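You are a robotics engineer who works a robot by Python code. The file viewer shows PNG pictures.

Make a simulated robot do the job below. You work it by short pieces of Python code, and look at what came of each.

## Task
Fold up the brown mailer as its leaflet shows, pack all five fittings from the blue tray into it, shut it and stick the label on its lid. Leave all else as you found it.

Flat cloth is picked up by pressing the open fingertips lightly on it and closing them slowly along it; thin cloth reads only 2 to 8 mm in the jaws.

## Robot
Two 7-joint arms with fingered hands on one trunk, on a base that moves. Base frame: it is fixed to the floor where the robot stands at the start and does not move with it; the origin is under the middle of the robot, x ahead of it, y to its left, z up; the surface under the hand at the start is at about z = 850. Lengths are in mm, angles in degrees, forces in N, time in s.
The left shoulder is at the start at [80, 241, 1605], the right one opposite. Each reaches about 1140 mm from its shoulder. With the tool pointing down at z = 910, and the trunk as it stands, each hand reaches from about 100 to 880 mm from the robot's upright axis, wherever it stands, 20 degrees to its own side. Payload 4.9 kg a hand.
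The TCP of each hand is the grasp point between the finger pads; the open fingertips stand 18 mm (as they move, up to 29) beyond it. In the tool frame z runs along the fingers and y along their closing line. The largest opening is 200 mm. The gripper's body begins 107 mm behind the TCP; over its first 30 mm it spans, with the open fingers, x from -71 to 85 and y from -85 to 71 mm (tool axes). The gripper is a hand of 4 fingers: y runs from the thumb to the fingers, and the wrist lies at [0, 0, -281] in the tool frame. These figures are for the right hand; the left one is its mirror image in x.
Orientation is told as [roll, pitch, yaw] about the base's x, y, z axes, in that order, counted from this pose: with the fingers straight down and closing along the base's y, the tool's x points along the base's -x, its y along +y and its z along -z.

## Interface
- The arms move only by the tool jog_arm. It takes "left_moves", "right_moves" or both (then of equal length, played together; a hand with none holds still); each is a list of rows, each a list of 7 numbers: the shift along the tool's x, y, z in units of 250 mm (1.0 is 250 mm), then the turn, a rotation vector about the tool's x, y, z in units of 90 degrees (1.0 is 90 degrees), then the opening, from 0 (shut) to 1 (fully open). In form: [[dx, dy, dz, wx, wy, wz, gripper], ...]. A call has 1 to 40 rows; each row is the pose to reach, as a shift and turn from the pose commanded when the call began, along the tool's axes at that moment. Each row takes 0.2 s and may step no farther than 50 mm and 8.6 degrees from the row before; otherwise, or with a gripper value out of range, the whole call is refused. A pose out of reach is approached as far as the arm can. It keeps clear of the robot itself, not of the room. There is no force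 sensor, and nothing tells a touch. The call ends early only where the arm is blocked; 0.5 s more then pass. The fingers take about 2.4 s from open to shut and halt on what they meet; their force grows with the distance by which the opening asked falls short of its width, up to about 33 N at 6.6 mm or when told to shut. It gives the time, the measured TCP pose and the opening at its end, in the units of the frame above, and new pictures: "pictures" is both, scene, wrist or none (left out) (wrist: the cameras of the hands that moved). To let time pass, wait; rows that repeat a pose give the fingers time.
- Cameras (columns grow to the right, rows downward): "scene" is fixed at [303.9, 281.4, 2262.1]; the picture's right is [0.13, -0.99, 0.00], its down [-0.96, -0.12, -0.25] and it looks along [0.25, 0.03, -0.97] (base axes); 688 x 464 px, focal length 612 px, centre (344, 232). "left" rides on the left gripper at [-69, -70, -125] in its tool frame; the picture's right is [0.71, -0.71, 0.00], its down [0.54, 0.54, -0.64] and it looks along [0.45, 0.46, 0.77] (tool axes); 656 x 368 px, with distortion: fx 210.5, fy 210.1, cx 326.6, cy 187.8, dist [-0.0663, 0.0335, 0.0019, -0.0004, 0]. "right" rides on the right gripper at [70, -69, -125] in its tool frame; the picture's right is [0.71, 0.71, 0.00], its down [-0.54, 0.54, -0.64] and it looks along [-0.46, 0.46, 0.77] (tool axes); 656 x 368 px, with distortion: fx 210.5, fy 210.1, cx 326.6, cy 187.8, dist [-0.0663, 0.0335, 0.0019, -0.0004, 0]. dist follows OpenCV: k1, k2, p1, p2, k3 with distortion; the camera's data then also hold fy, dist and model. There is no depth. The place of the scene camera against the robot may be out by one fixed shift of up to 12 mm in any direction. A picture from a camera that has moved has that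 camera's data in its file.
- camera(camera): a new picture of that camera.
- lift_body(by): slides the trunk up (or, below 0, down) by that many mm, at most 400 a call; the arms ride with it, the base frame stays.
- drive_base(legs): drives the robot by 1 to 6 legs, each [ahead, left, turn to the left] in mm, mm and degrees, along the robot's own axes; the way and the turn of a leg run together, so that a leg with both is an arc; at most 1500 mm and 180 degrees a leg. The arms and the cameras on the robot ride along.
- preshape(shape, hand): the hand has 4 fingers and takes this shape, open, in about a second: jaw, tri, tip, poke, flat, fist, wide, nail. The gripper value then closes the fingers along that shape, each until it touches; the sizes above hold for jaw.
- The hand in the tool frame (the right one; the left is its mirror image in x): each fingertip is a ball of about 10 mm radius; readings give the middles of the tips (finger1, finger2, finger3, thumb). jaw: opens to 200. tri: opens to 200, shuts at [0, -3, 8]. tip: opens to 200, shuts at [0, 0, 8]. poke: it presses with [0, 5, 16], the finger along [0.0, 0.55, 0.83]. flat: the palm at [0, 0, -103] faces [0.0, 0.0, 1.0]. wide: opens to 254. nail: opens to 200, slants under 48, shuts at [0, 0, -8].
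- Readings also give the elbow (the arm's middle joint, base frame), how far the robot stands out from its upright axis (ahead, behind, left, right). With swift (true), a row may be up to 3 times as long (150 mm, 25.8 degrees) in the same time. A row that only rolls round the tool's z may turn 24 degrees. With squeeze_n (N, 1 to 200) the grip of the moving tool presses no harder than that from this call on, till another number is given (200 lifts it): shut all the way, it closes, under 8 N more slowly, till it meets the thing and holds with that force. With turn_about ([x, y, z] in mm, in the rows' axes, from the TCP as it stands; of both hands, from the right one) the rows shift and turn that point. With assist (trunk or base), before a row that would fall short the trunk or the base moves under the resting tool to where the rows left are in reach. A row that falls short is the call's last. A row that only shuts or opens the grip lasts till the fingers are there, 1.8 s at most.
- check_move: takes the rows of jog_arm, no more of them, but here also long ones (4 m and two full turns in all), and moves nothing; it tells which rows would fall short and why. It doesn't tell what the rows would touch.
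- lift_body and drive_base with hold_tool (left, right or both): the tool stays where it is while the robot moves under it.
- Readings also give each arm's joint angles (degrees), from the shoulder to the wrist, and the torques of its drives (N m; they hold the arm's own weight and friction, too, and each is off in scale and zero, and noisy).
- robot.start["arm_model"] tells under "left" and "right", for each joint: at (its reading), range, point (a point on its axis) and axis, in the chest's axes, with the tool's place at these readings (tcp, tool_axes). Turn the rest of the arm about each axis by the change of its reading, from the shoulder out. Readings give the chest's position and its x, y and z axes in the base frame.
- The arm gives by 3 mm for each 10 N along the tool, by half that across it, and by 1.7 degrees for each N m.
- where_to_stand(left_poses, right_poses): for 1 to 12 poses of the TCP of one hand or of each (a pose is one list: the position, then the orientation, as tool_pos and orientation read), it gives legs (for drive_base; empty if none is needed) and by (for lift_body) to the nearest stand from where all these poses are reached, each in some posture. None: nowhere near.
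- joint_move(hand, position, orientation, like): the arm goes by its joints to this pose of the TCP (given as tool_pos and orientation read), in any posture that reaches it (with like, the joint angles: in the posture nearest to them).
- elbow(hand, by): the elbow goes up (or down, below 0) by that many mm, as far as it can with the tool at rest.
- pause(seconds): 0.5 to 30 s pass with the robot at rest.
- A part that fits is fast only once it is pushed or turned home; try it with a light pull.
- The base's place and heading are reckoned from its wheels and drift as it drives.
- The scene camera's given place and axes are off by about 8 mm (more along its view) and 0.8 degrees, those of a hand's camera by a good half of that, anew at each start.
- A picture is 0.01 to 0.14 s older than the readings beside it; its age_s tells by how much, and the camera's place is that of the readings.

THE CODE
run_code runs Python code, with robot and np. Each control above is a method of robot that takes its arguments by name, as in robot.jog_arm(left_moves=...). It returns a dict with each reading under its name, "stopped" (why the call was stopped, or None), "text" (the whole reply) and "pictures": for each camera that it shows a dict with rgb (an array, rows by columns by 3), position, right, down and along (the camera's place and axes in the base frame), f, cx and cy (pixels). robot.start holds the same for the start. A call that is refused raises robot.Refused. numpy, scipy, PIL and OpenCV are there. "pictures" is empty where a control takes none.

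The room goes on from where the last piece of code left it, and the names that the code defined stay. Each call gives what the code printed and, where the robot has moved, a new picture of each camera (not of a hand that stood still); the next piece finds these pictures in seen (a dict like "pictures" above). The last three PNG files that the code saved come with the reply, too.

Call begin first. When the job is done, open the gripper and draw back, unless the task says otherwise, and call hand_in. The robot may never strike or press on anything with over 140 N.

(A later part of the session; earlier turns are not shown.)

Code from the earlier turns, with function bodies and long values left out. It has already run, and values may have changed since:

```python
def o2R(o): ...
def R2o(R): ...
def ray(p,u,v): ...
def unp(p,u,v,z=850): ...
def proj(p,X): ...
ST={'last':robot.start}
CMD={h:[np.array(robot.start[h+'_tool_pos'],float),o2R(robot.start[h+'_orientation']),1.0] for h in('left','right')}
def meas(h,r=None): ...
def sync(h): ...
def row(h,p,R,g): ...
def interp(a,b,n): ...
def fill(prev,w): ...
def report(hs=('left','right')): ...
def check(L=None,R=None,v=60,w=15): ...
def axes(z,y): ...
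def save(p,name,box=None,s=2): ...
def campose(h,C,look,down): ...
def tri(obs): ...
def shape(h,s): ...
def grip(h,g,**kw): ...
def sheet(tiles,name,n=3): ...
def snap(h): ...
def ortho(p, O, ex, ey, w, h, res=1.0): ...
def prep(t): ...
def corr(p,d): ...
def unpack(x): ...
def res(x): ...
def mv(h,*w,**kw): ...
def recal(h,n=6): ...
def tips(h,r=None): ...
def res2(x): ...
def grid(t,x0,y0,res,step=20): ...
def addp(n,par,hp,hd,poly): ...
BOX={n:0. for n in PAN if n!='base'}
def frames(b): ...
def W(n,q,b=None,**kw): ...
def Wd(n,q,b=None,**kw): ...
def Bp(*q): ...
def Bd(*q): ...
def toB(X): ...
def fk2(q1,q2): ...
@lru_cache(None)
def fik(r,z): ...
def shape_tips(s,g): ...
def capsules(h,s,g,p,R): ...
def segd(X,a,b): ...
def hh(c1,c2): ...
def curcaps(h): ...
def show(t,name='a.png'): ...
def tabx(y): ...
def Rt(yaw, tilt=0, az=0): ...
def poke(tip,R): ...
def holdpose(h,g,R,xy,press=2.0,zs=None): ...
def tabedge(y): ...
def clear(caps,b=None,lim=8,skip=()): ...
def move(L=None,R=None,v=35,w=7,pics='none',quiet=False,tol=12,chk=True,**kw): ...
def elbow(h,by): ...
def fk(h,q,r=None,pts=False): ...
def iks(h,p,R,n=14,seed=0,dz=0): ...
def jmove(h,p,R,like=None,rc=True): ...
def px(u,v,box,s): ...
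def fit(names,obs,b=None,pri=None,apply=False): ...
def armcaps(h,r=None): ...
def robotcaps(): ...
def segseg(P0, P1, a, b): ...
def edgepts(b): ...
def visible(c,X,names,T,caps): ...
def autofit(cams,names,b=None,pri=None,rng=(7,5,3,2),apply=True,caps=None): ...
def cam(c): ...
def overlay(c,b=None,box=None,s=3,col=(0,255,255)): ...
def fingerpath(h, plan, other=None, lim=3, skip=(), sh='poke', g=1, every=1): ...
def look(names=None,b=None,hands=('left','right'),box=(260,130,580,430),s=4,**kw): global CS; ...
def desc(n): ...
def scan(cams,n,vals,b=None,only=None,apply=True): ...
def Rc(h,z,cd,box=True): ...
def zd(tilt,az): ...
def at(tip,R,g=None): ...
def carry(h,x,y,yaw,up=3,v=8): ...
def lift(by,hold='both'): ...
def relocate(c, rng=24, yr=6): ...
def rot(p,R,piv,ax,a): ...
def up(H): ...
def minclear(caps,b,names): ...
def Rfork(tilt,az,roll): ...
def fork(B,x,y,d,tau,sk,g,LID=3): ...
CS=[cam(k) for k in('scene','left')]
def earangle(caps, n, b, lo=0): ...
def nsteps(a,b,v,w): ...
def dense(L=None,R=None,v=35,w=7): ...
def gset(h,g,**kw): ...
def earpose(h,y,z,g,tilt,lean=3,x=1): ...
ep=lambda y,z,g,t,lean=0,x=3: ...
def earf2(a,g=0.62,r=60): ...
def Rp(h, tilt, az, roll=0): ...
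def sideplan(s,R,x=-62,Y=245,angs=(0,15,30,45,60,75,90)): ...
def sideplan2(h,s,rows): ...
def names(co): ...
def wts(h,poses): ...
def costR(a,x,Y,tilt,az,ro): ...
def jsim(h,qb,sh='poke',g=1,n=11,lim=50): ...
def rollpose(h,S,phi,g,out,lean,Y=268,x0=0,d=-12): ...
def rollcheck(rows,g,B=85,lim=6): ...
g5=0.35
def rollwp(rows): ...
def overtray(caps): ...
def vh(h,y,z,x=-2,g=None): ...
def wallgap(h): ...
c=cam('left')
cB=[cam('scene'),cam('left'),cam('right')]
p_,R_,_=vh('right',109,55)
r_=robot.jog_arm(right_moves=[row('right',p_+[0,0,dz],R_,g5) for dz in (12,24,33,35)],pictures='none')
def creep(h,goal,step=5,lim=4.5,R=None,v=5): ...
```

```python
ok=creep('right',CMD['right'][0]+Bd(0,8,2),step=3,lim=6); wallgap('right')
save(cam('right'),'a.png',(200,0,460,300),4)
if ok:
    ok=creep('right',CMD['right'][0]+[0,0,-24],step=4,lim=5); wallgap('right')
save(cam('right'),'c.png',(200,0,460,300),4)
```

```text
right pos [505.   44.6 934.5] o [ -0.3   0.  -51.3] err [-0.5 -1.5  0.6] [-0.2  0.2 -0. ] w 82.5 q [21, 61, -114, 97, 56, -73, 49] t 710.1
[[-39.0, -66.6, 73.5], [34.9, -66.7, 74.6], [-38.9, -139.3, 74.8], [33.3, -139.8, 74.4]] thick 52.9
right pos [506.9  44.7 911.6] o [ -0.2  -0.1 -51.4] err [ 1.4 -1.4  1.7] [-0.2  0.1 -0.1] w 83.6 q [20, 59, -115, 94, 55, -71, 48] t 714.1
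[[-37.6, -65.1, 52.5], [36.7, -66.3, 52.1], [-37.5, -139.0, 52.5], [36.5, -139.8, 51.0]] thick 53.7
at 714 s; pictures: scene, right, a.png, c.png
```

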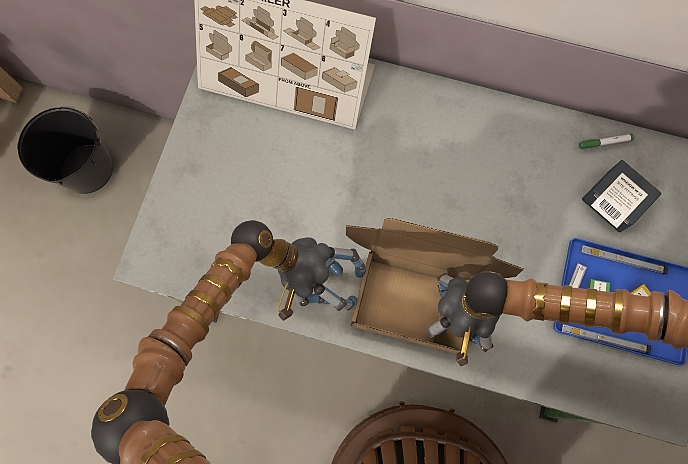

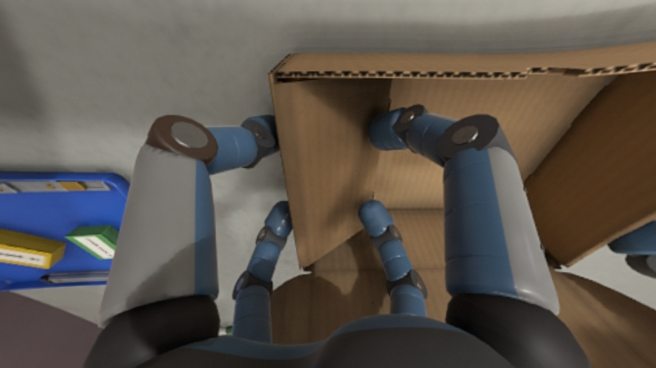

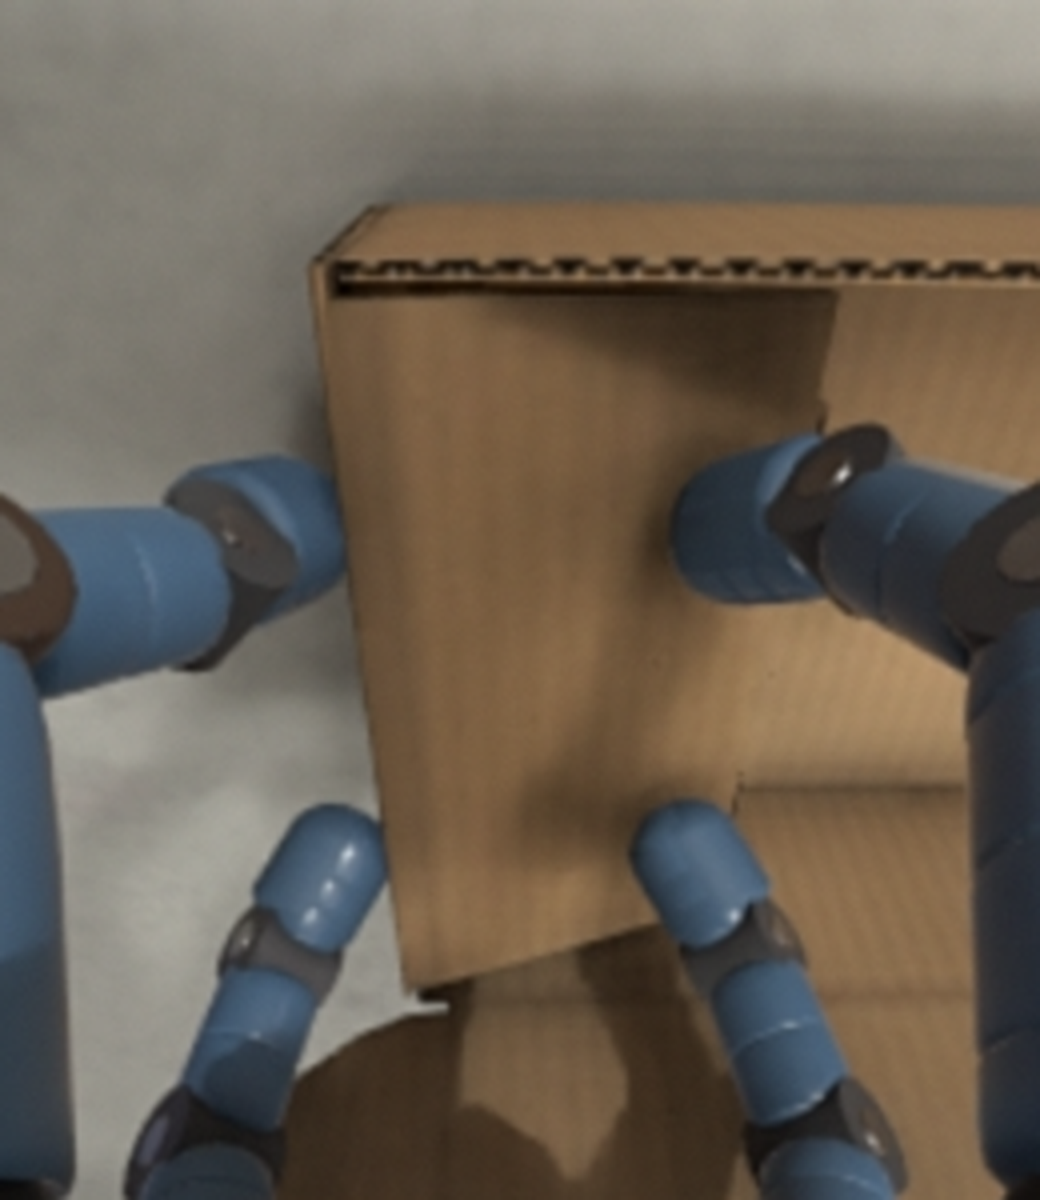

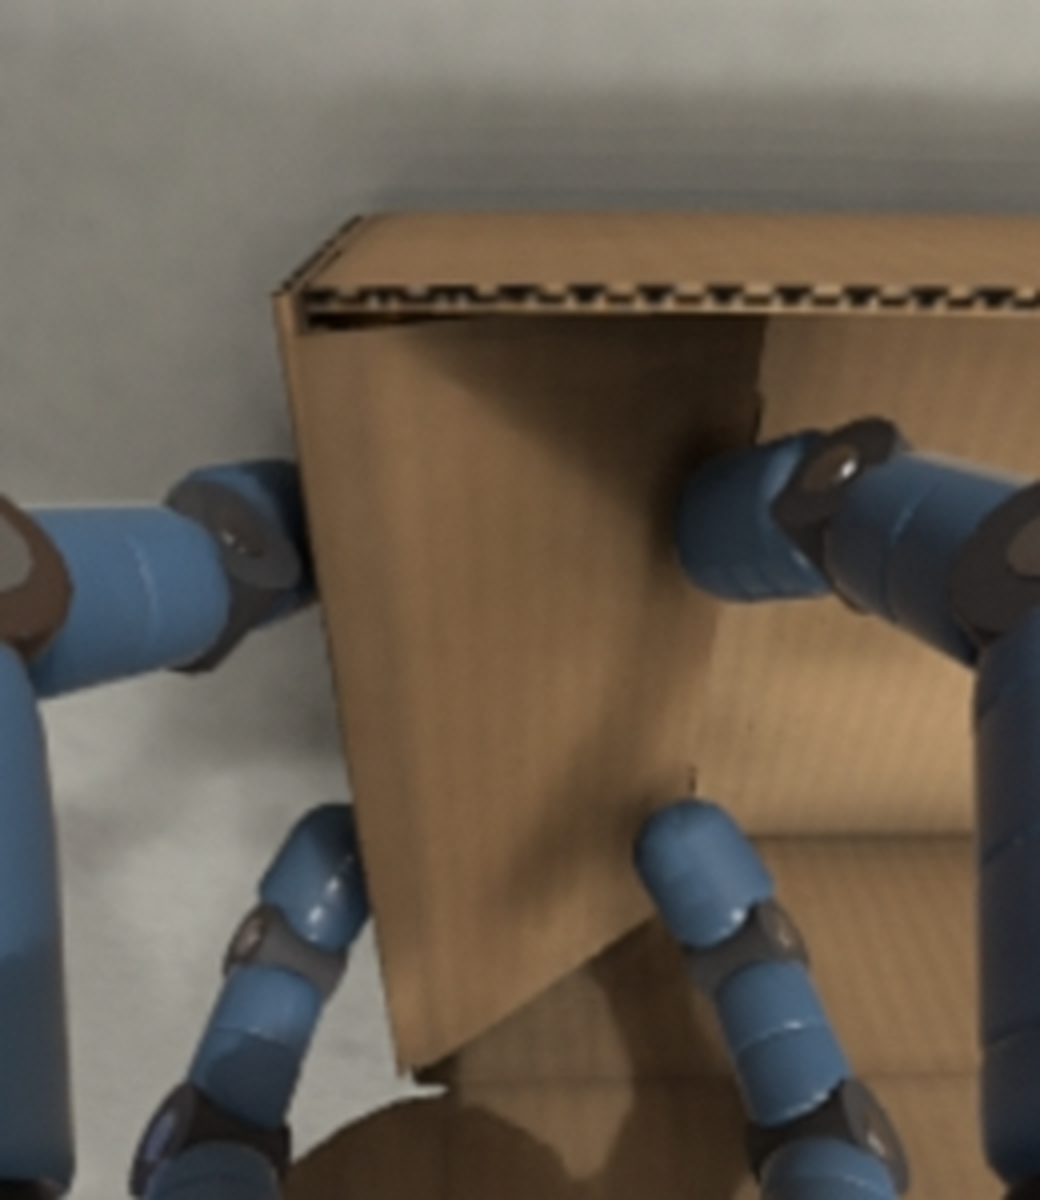

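```python
ok=creep('right',CMD['right'][0]+[0,0,-12],step=4,lim=5); wallgap('right')
assert ok
mv('left',(CMD['left'][0]+Bd(0,40,10),),v=12)
p_=CMD['right'][0].copy()
mv('right',(p_+Bd(0,-6,-2),None,0.32),(p_+Bd(0,-12,-4),None,0.22),(p_+Bd(0,-18,-6),None,0.12),(p_+Bd(0,-20,-7),None,0.02),(None,None,0),(None,None,0),v=8,squeeze_n=20)
wallgap('right')
save(cam('right'),'a.png',(200,0,460,300),4)
```

```text
right pos [505.3  44.9 898.9] o [ -0.2  -0.1 -51.5] err [-0.2 -1.2  1. ] [-0.2  0.1 -0.2] w 83.9 q [20, 58, -115, 93, 55, -70, 47] t 716.0
[[-39.1, -65.0, 39.8], [34.3, -65.5, 39.3], [-39.2, -138.9, 39.8], [35.2, -139.1, 39.1]] thick 53.8
left pos [542.2 353.1 919. ] o [  30.7  -27.2 -149.7] err [ 1.1  0.3 -1.3] [-0.1  0.1 -0.1] w 71.3 q [77, 57, -113, 78, 104, -65, -57] t 717.4
right pos [502.7  26.6 890.8] o [  0.    0.  -51.3] err [-0.6  0.4 -0.1] [ 0.  0. -0.] w 76.1 q [23, 58, -117, 94, 54, -69, 47] t 724.4
[[27.1, -90.0, 32.3], [-33.2, -90.7, 33.0], [27.9, -152.2, 32.4], [-35.5, -154.2, 31.4]] thick 42.8
at 724 s; pictures: scene, right, left, a.png
```

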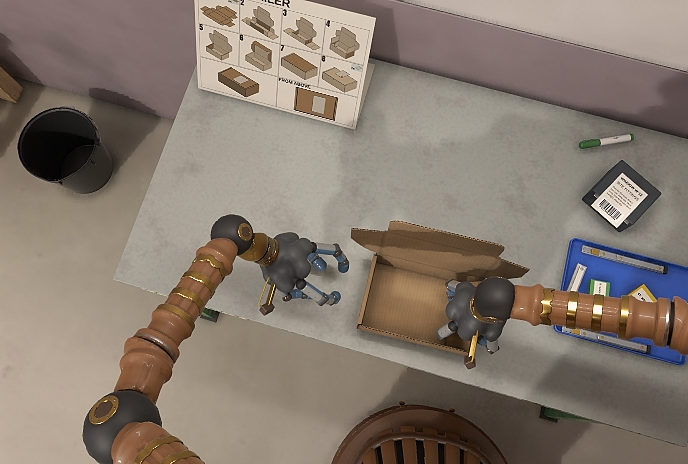

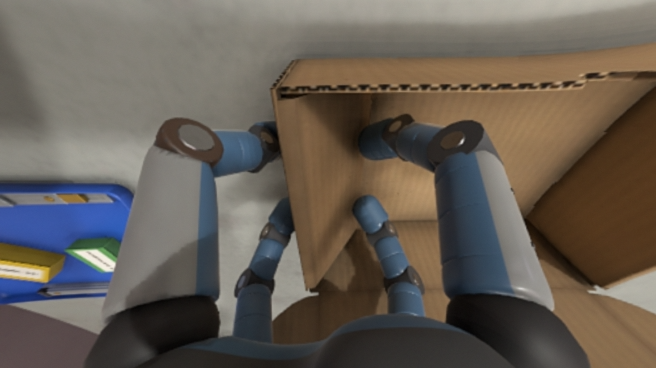

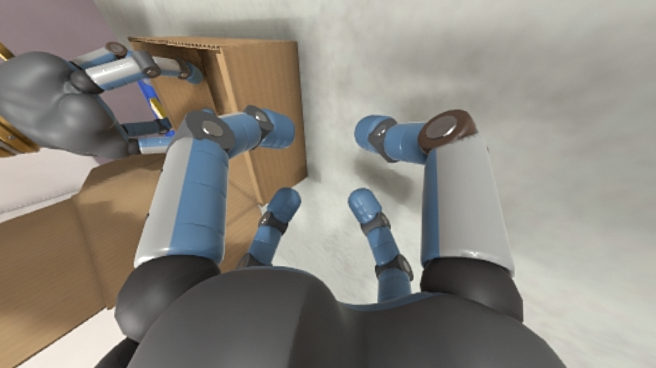

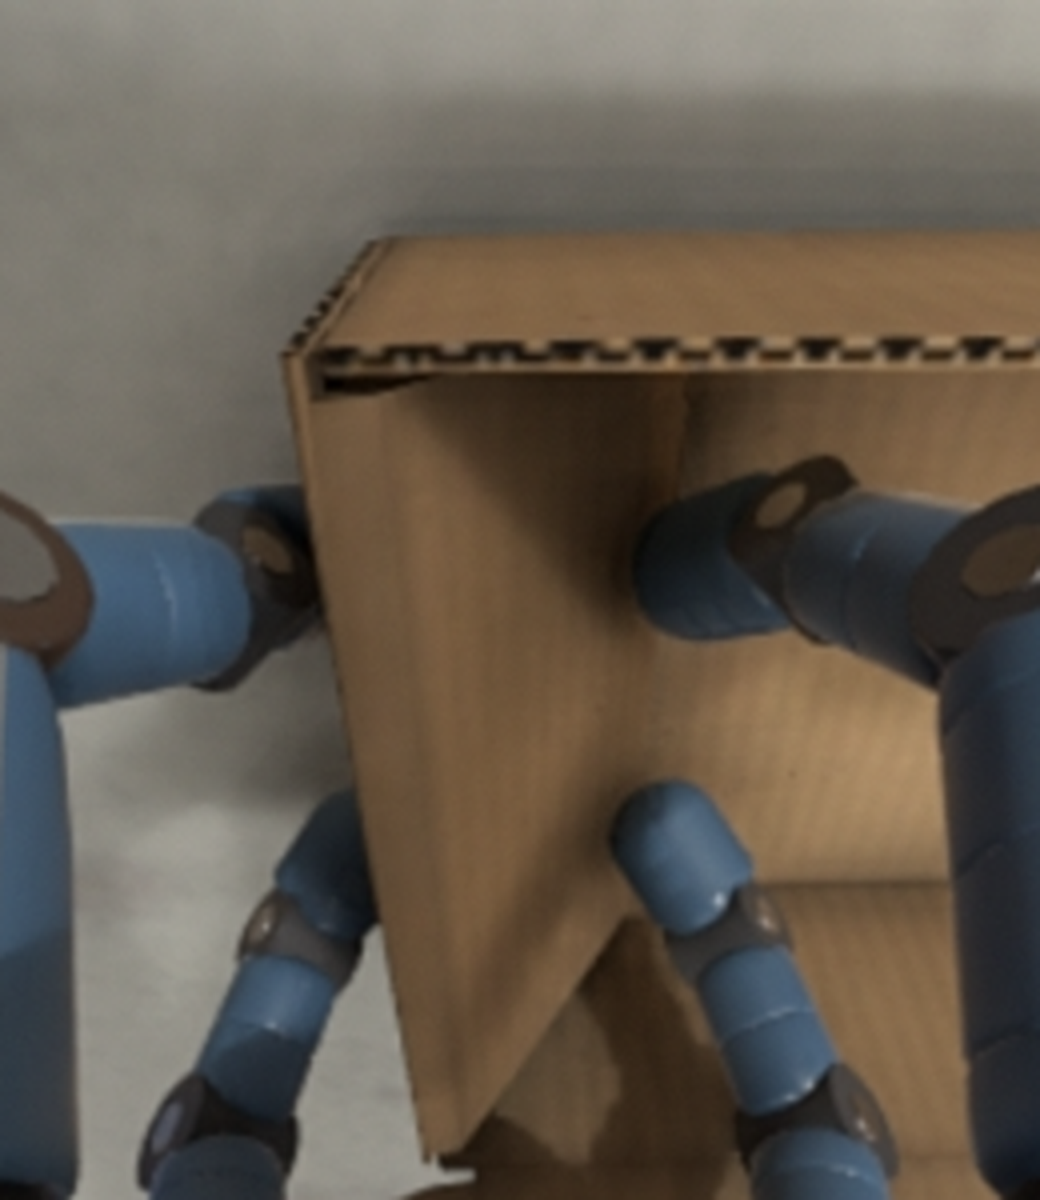

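```python
gset('right',0,squeeze_n=200); wallgap('right')
for i in range(2):
    ST['last']=robot.pause(seconds=1.5); wallgap('right')
save(cam('right'),'a.png',(200,0,460,300),4)
```

```text
right tips [[43, 0, 6], [1, 43, 7], [-44, 0, 7], [0, -47, 8]]
[[27.1, -90.1, 32.3], [-33.2, -90.8, 33.0], [27.9, -152.3, 32.4], [-35.5, -154.3, 31.4]] thick 42.8
[[27.1, -90.1, 32.3], [-33.2, -90.8, 33.0], [27.9, -152.3, 32.4], [-35.5, -154.3, 31.4]] thick 42.8
[[27.1, -90.1, 32.3], [-33.2, -90.8, 33.0], [27.9, -152.3, 32.4], [-35.5, -154.3, 31.4]] thick 42.8
at 730 s; pictures: scene, a.png
```

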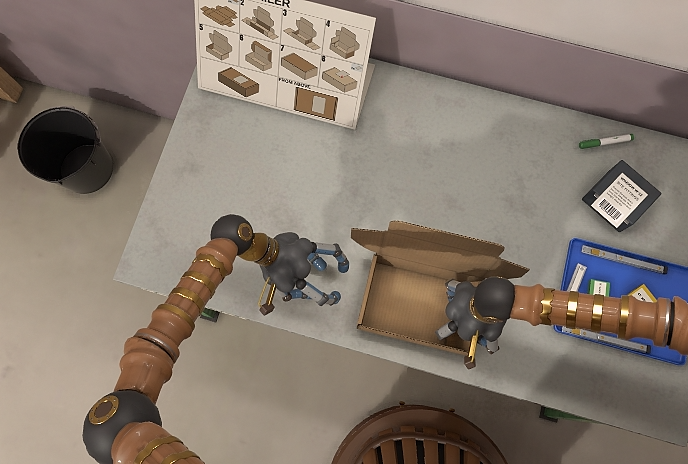

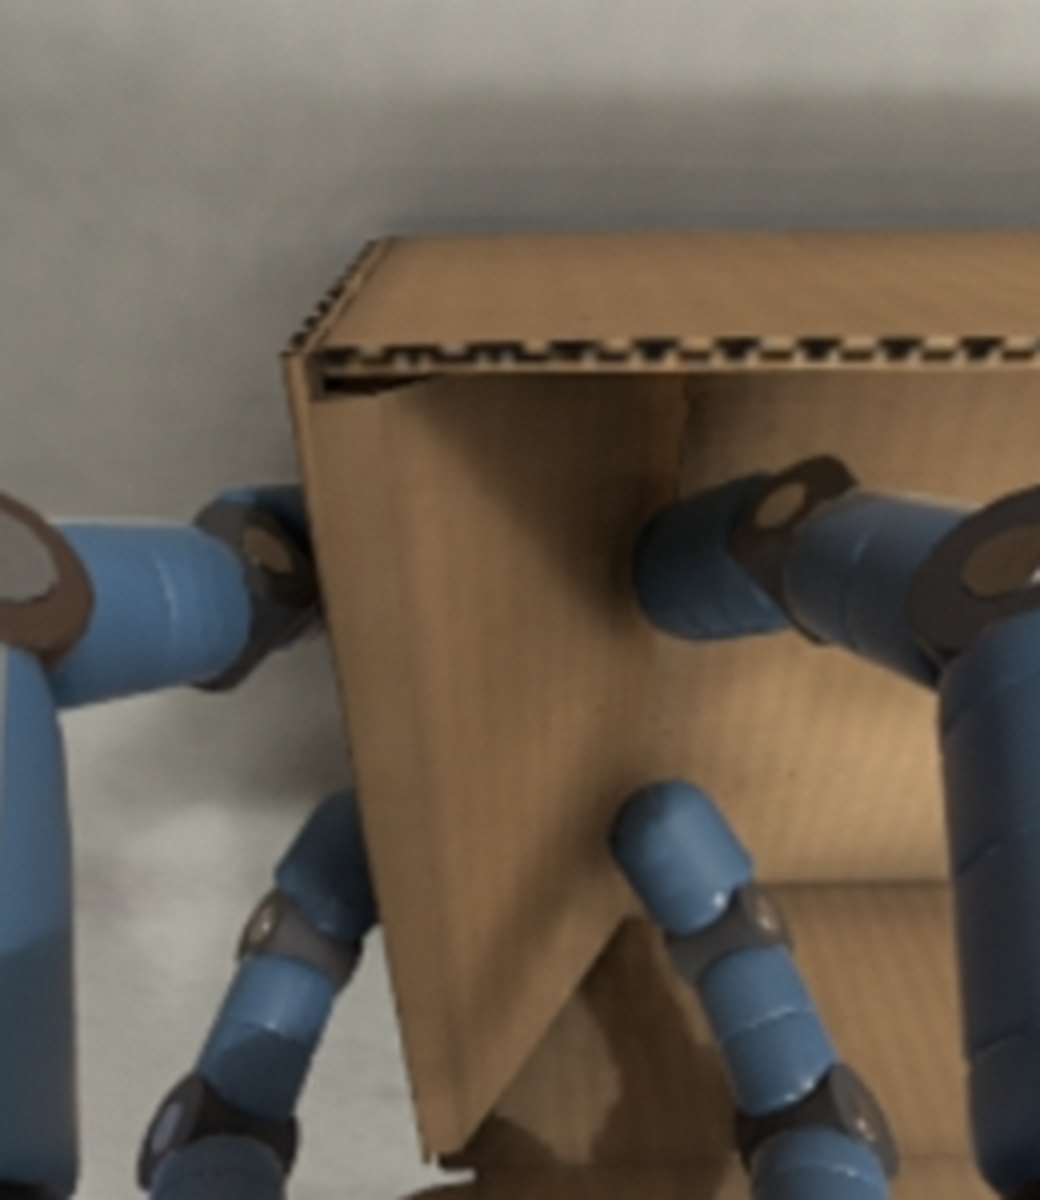

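```python
gset('right',0.40); wallgap('right')
gset('right',0,squeeze_n=200); wallgap('right')
ST['last']=robot.pause(seconds=1.0); wallgap('right')
save(cam('right'),'a.png',(200,0,460,300),4)
```

```text
right tips [[50, -1, 8], [1, 49, 8], [-49, 0, 8], [0, -50, 8]]
[[31.6, -85.9, 31.3], [-38.3, -86.6, 30.8], [31.6, -155.8, 30.8], [-37.9, -156.9, 31.1]] thick 50.1
right tips [[22, 6, -2], [6, 22, -2], [-23, -6, -1], [0, -29, 1]]
[[8.3, -100.9, 41.6], [-14.2, -101.0, 40.8], [-23.1, -141.0, 38.1], [9.1, -141.3, 40.4]] thick 20.2
[[-10.4, -105.7, 42.2], [4.3, -107.2, 41.4], [-16.5, -136.2, 40.0], [3.4, -136.6, 41.1]] thick 10.0
at 735 s; pictures: scene, right, a.png
```

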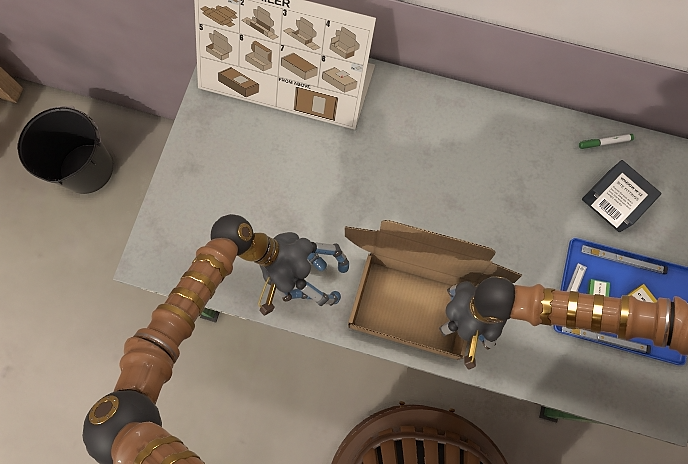

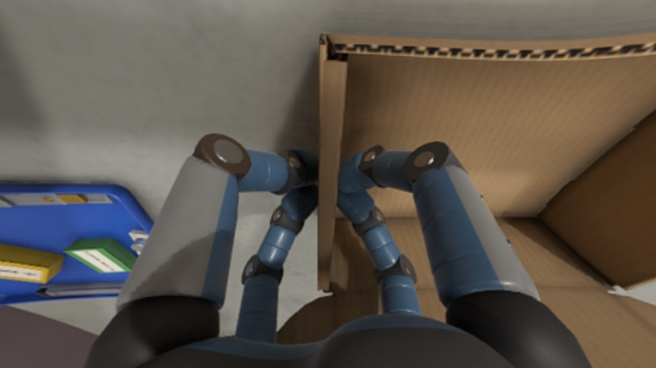

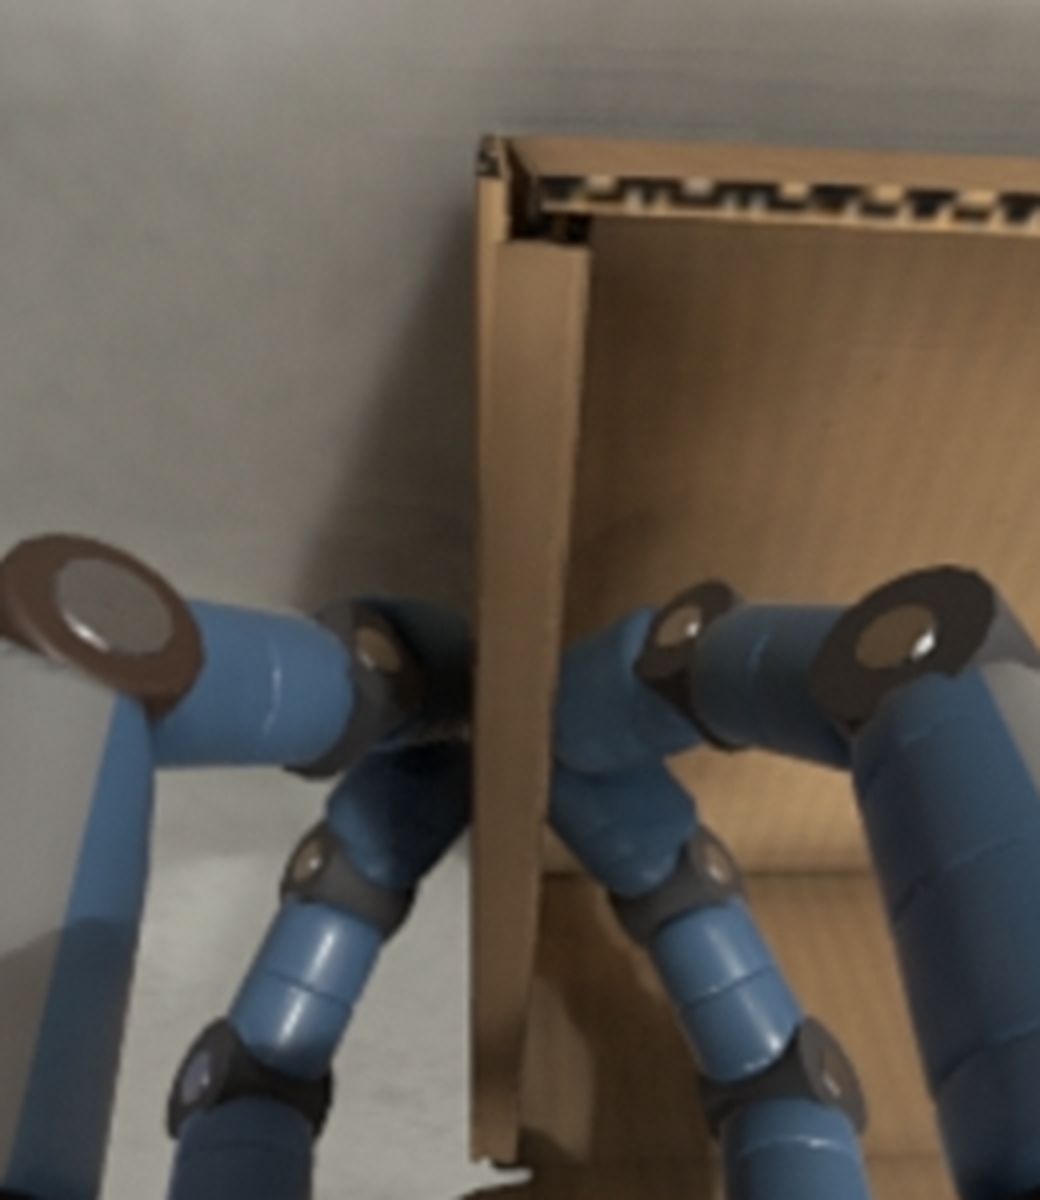

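```python
for i in range(2):
    ST['last']=robot.pause(seconds=1.0); wallgap('right')
b=look(['x','y','yaw','B','F'],{'TR':90,'IR':88,'SR':89,'x':514,'y':148},box=(260,130,600,430),s=3)
```

```text
[[-10.4, -105.7, 42.2], [4.3, -107.2, 41.4], [3.4, -135.7, 41.3], [-16.5, -136.2, 40.0]] thick 9.5
[[-10.4, -105.7, 42.2], [4.3, -107.2, 41.4], [3.4, -135.7, 41.3], [-16.5, -136.2, 40.0]] thick 9.5
{'x': '510.4±0.2', 'y': '151.9±0.3', 'yaw': '-8.3±0.1', 'B': '84.9±0.1', 'F': '91.7±0.3'} n [350, 223, 136] med 0.64
at 737 s; pictures: scene, a.png, b.png
```

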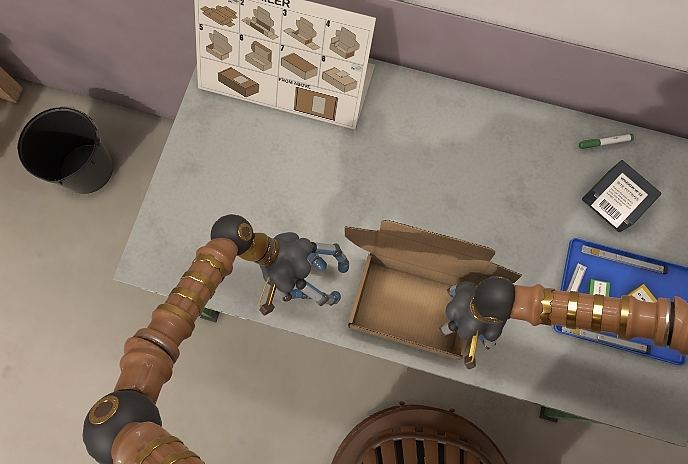

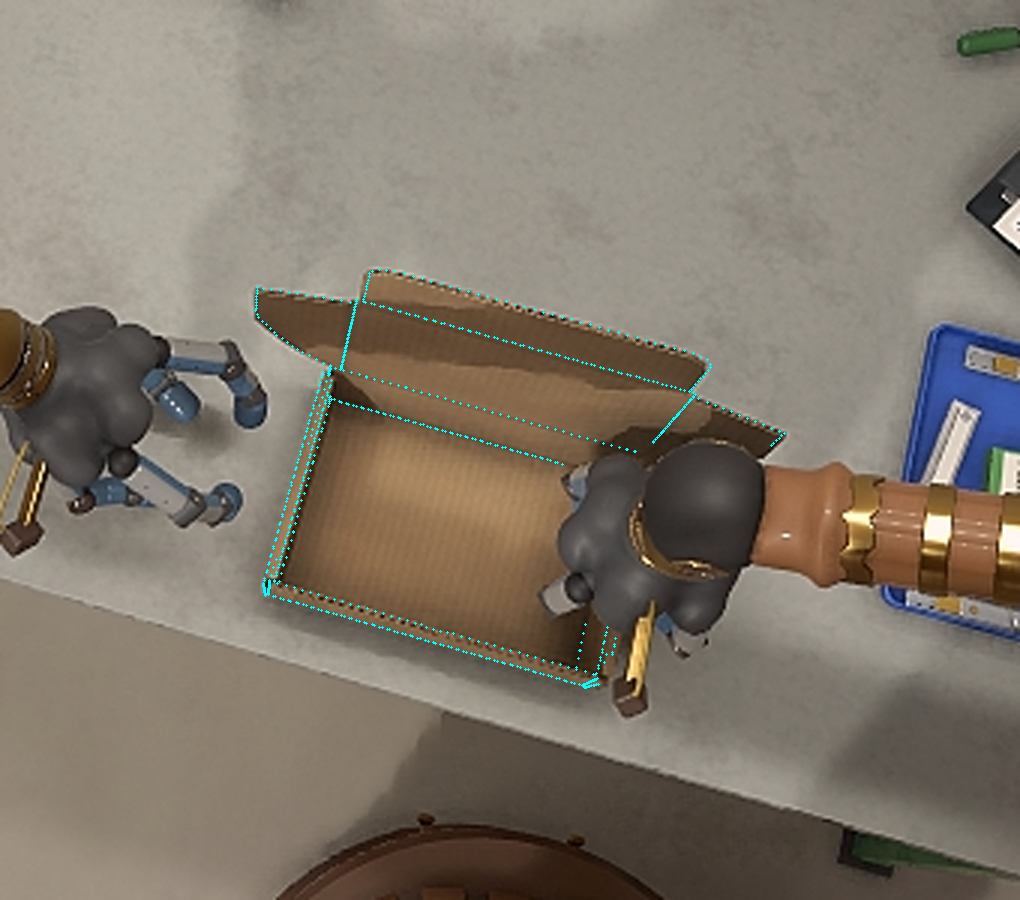

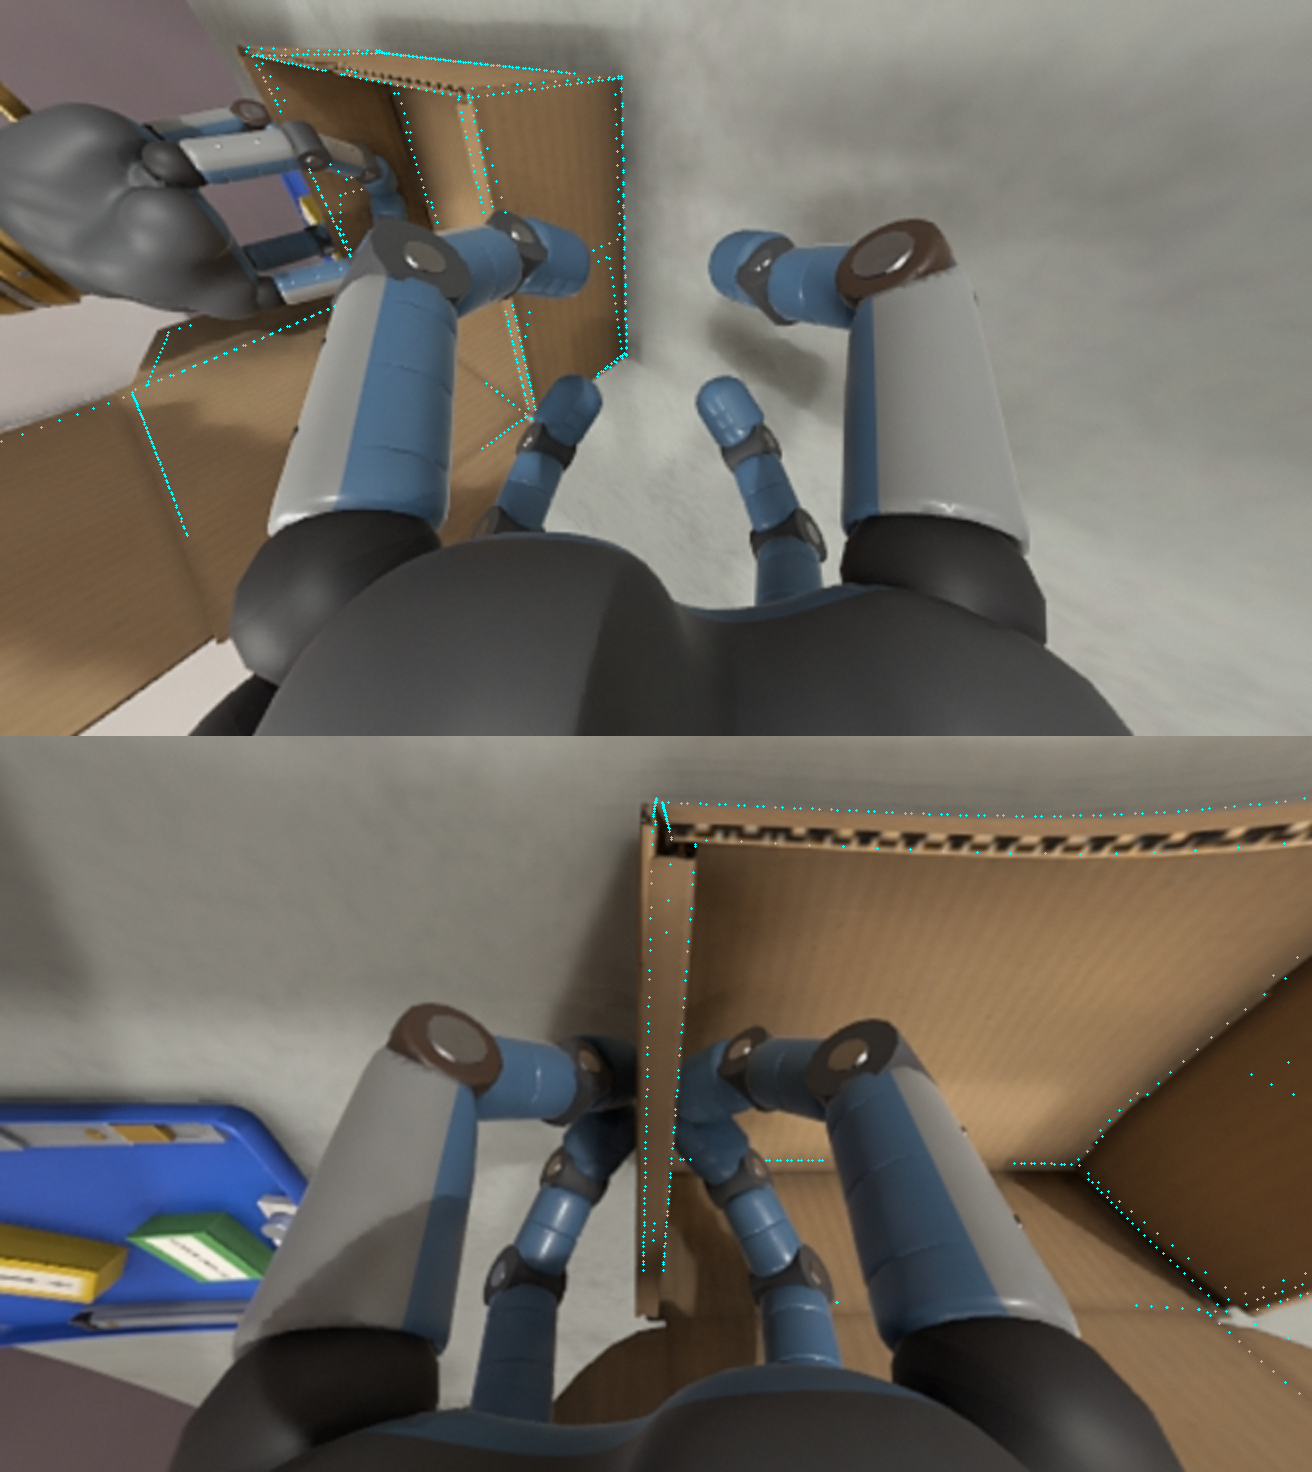

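```python
ok=creep('right',CMD['right'][0]+[0,0,-8],step=2,lim=3.5); wallgap('right')
robot.pause(seconds=2)
gset('right',0.22); gset('right',0.22); wallgap('right')
b=look(['x','y','yaw','B','F','SR','IR'],{'TR':90,'IR':88,'SR':89},box=(260,130,600,430),s=3)
save(CS[2],'c.png',(200,0,460,300),4)
```

```text
right pos [503.5  25.5 884. ] o [ -0.1   0.  -51.3] err [ 0.2 -0.7  1.1] [-0.1  0.1 -0. ] w 49.6 q [22, 58, -117, 92, 54, -68, 47] t 739.6
[[2.7, -113.5, 36.5], [18.5, -114.1, 36.4], [-1.0, -138.5, 33.4], [16.4, -140.4, 34.9]] thick 5.6
right tips [[15, 2, -1], [4, 16, -1], [-13, -7, -2], [0, -18, 1]]
right tips [[15, 3, -1], [3, 15, -2], [-13, -7, -2], [0, -18, 1]]
[[19.9, -112.5, 34.1], [2.7, -113.3, 33.9], [-0.6, -138.4, 31.8], [16.5, -139.7, 34.7]] thick 6.2
{'x': '511.9±0.3', 'y': '153.0±0.3', 'yaw': '-9.5±0.1', 'B': '85.2±0.1', 'F': '90.2±0.3', 'SR': '88.2±0.4', 'IR': '91.9±1.5'} n [352, 291, 158] med 0.71
at 743 s; pictures: scene, right, a.png, b.png, c.png
```

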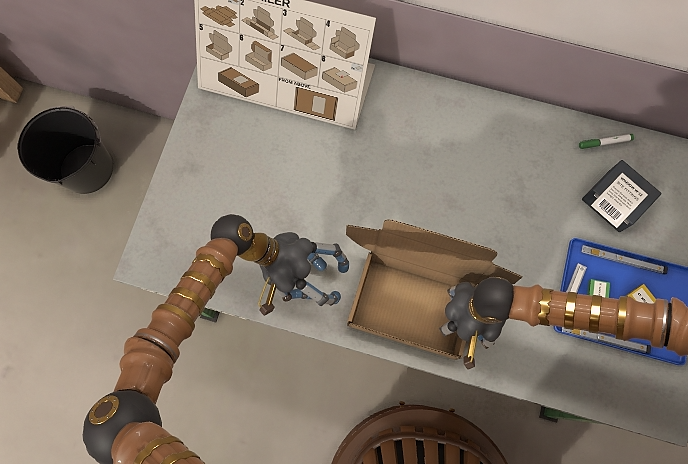

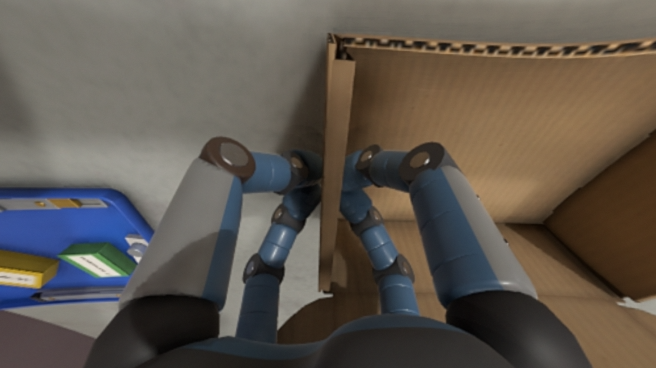

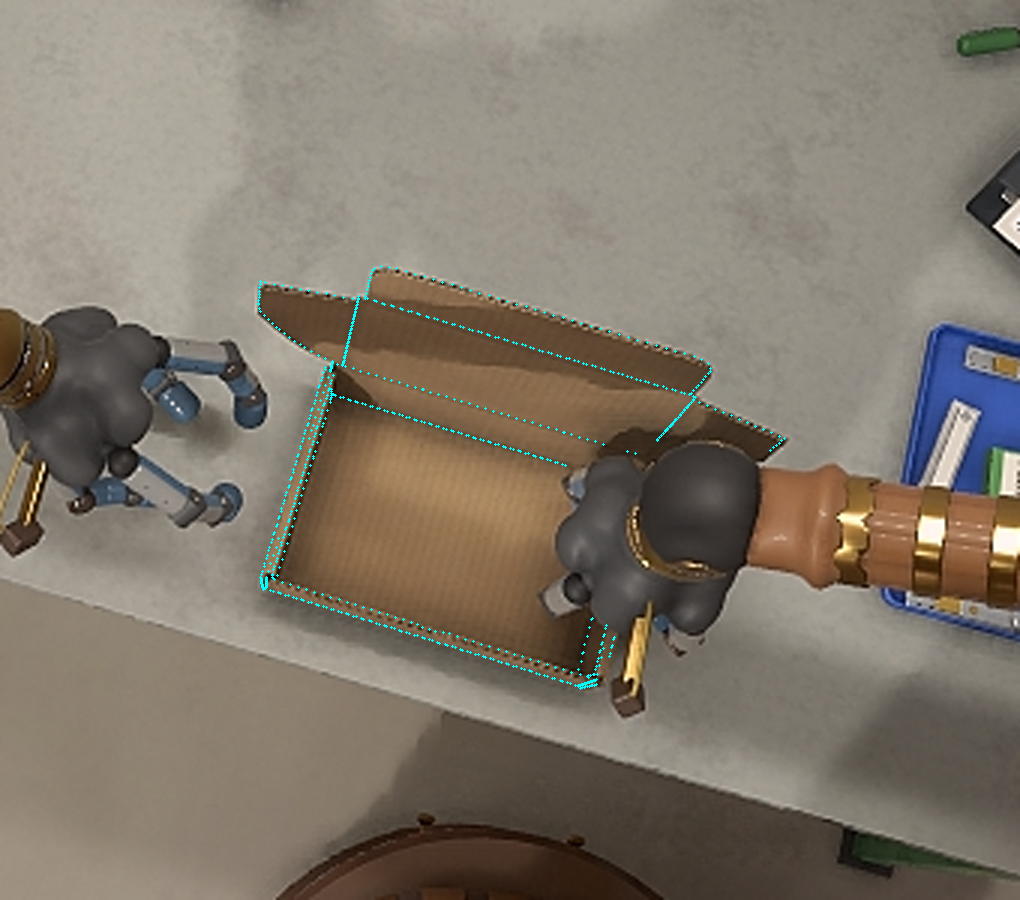

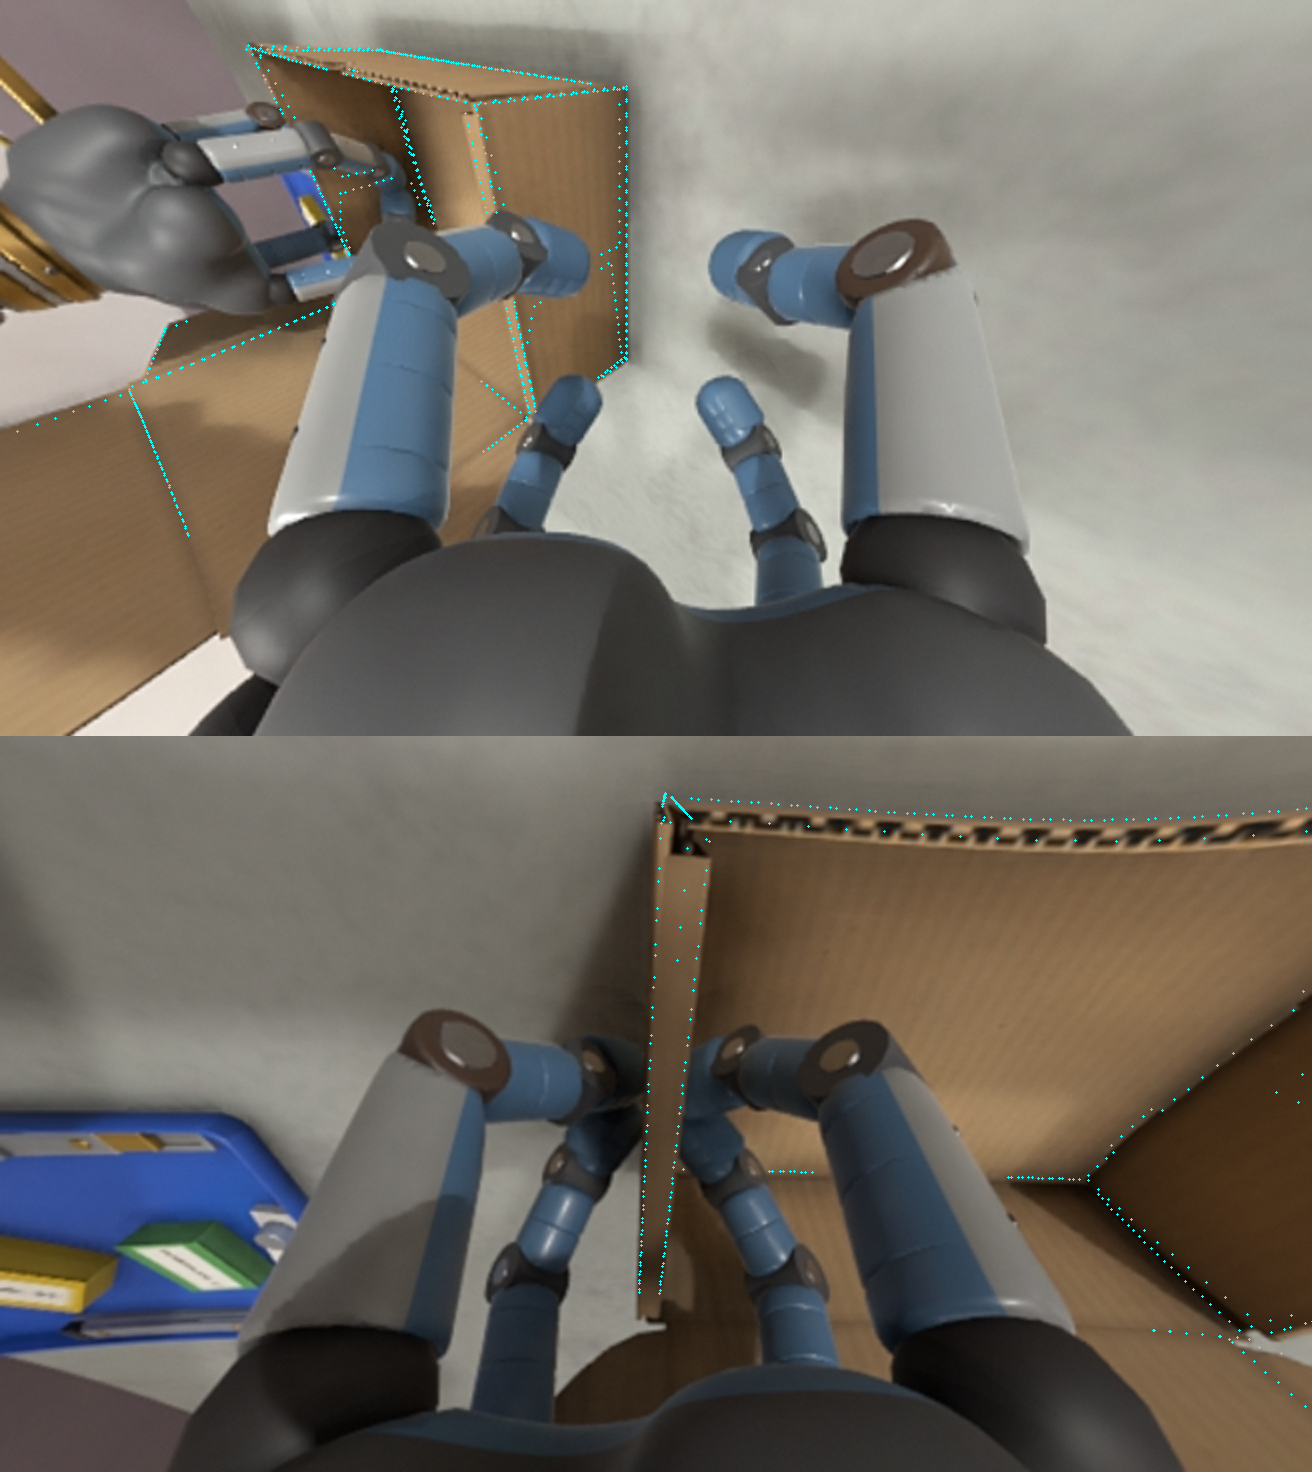

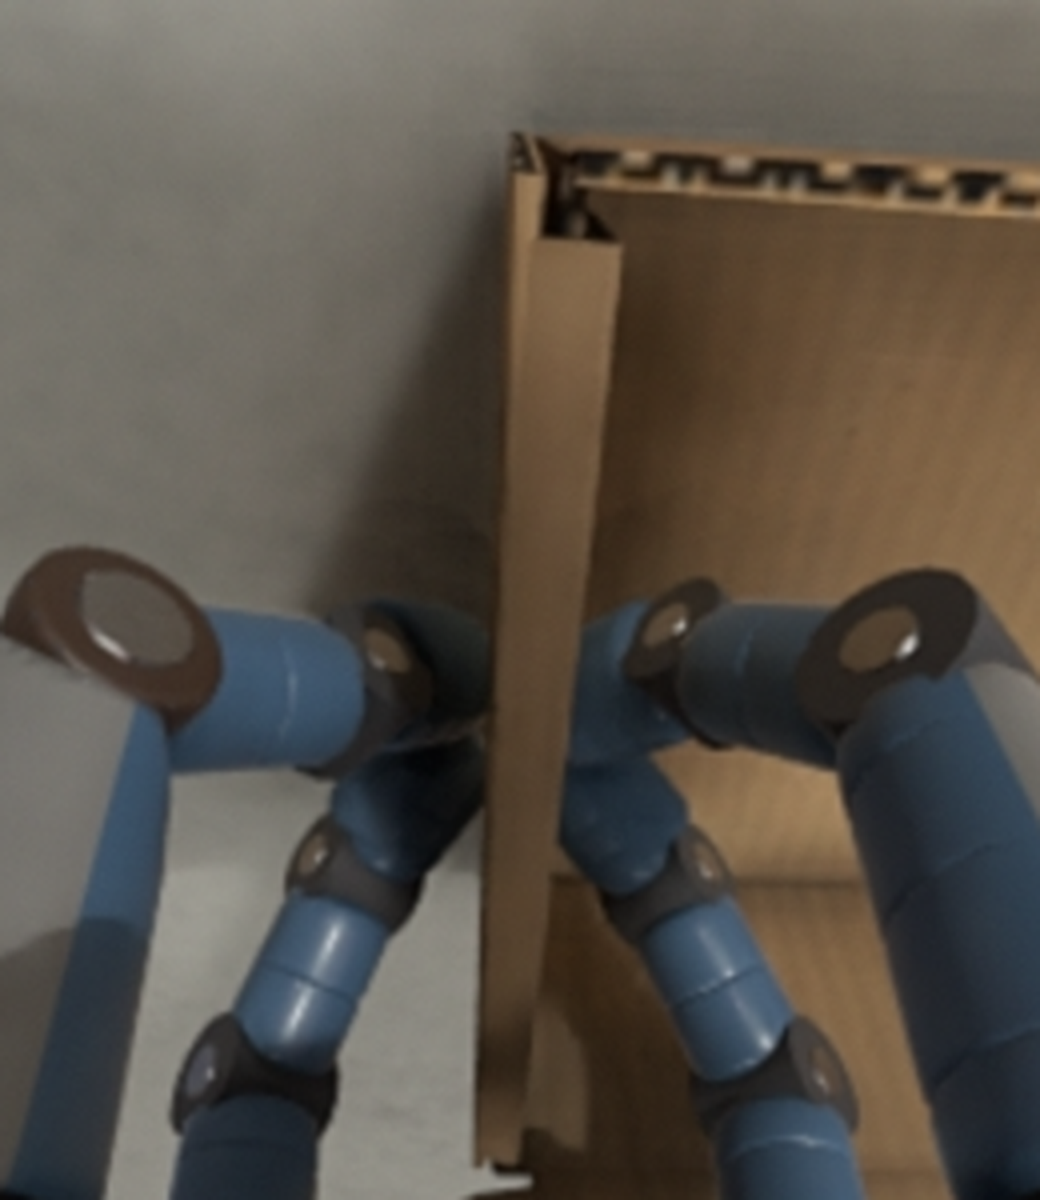

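```python
gset('right',0.35); gset('right',0.35)
mv('right',(CMD['right'][0]+Bd(0,4,76),),(CMD['right'][0]+Bd(-20,70,90),),v=12)
b=look(['x','y','yaw','B','F','SR','IR','SL','IL'],{'TR':90,'IR':90,'SR':89},box=(260,130,600,430),s=3)
save(CS[2],'c.png',(140,0,656,300),3)
```

```text
right tips [[44, 0, 8], [0, 45, 8], [-44, 0, 8], [0, -44, 8]]
right tips [[44, 0, 8], [0, 45, 8], [-45, 0, 8], [0, -44, 8]]
right pos [495.1  99.3 973. ] o [ -0.2   0.  -51.5] err [-0.   0.7  0.1] [-0.1  0.2 -0.2] w 69.0 q [15, 62, -109, 98, 58, -77, 53] t 747.9
{'x': '512.2±0.3', 'y': '153.7±0.5', 'yaw': '-9.5±0.1', 'B': '85.2±0.1', 'F': '89.8±0.3', 'SR': '88.3±0.5', 'IR': '90.5±0.7', 'SL': '89.1±0.5', 'IL': '91.1±0.9'} n [297, 263, 269] med 0.78
at 748 s; pictures: scene, right, a.png, b.png, c.png
```

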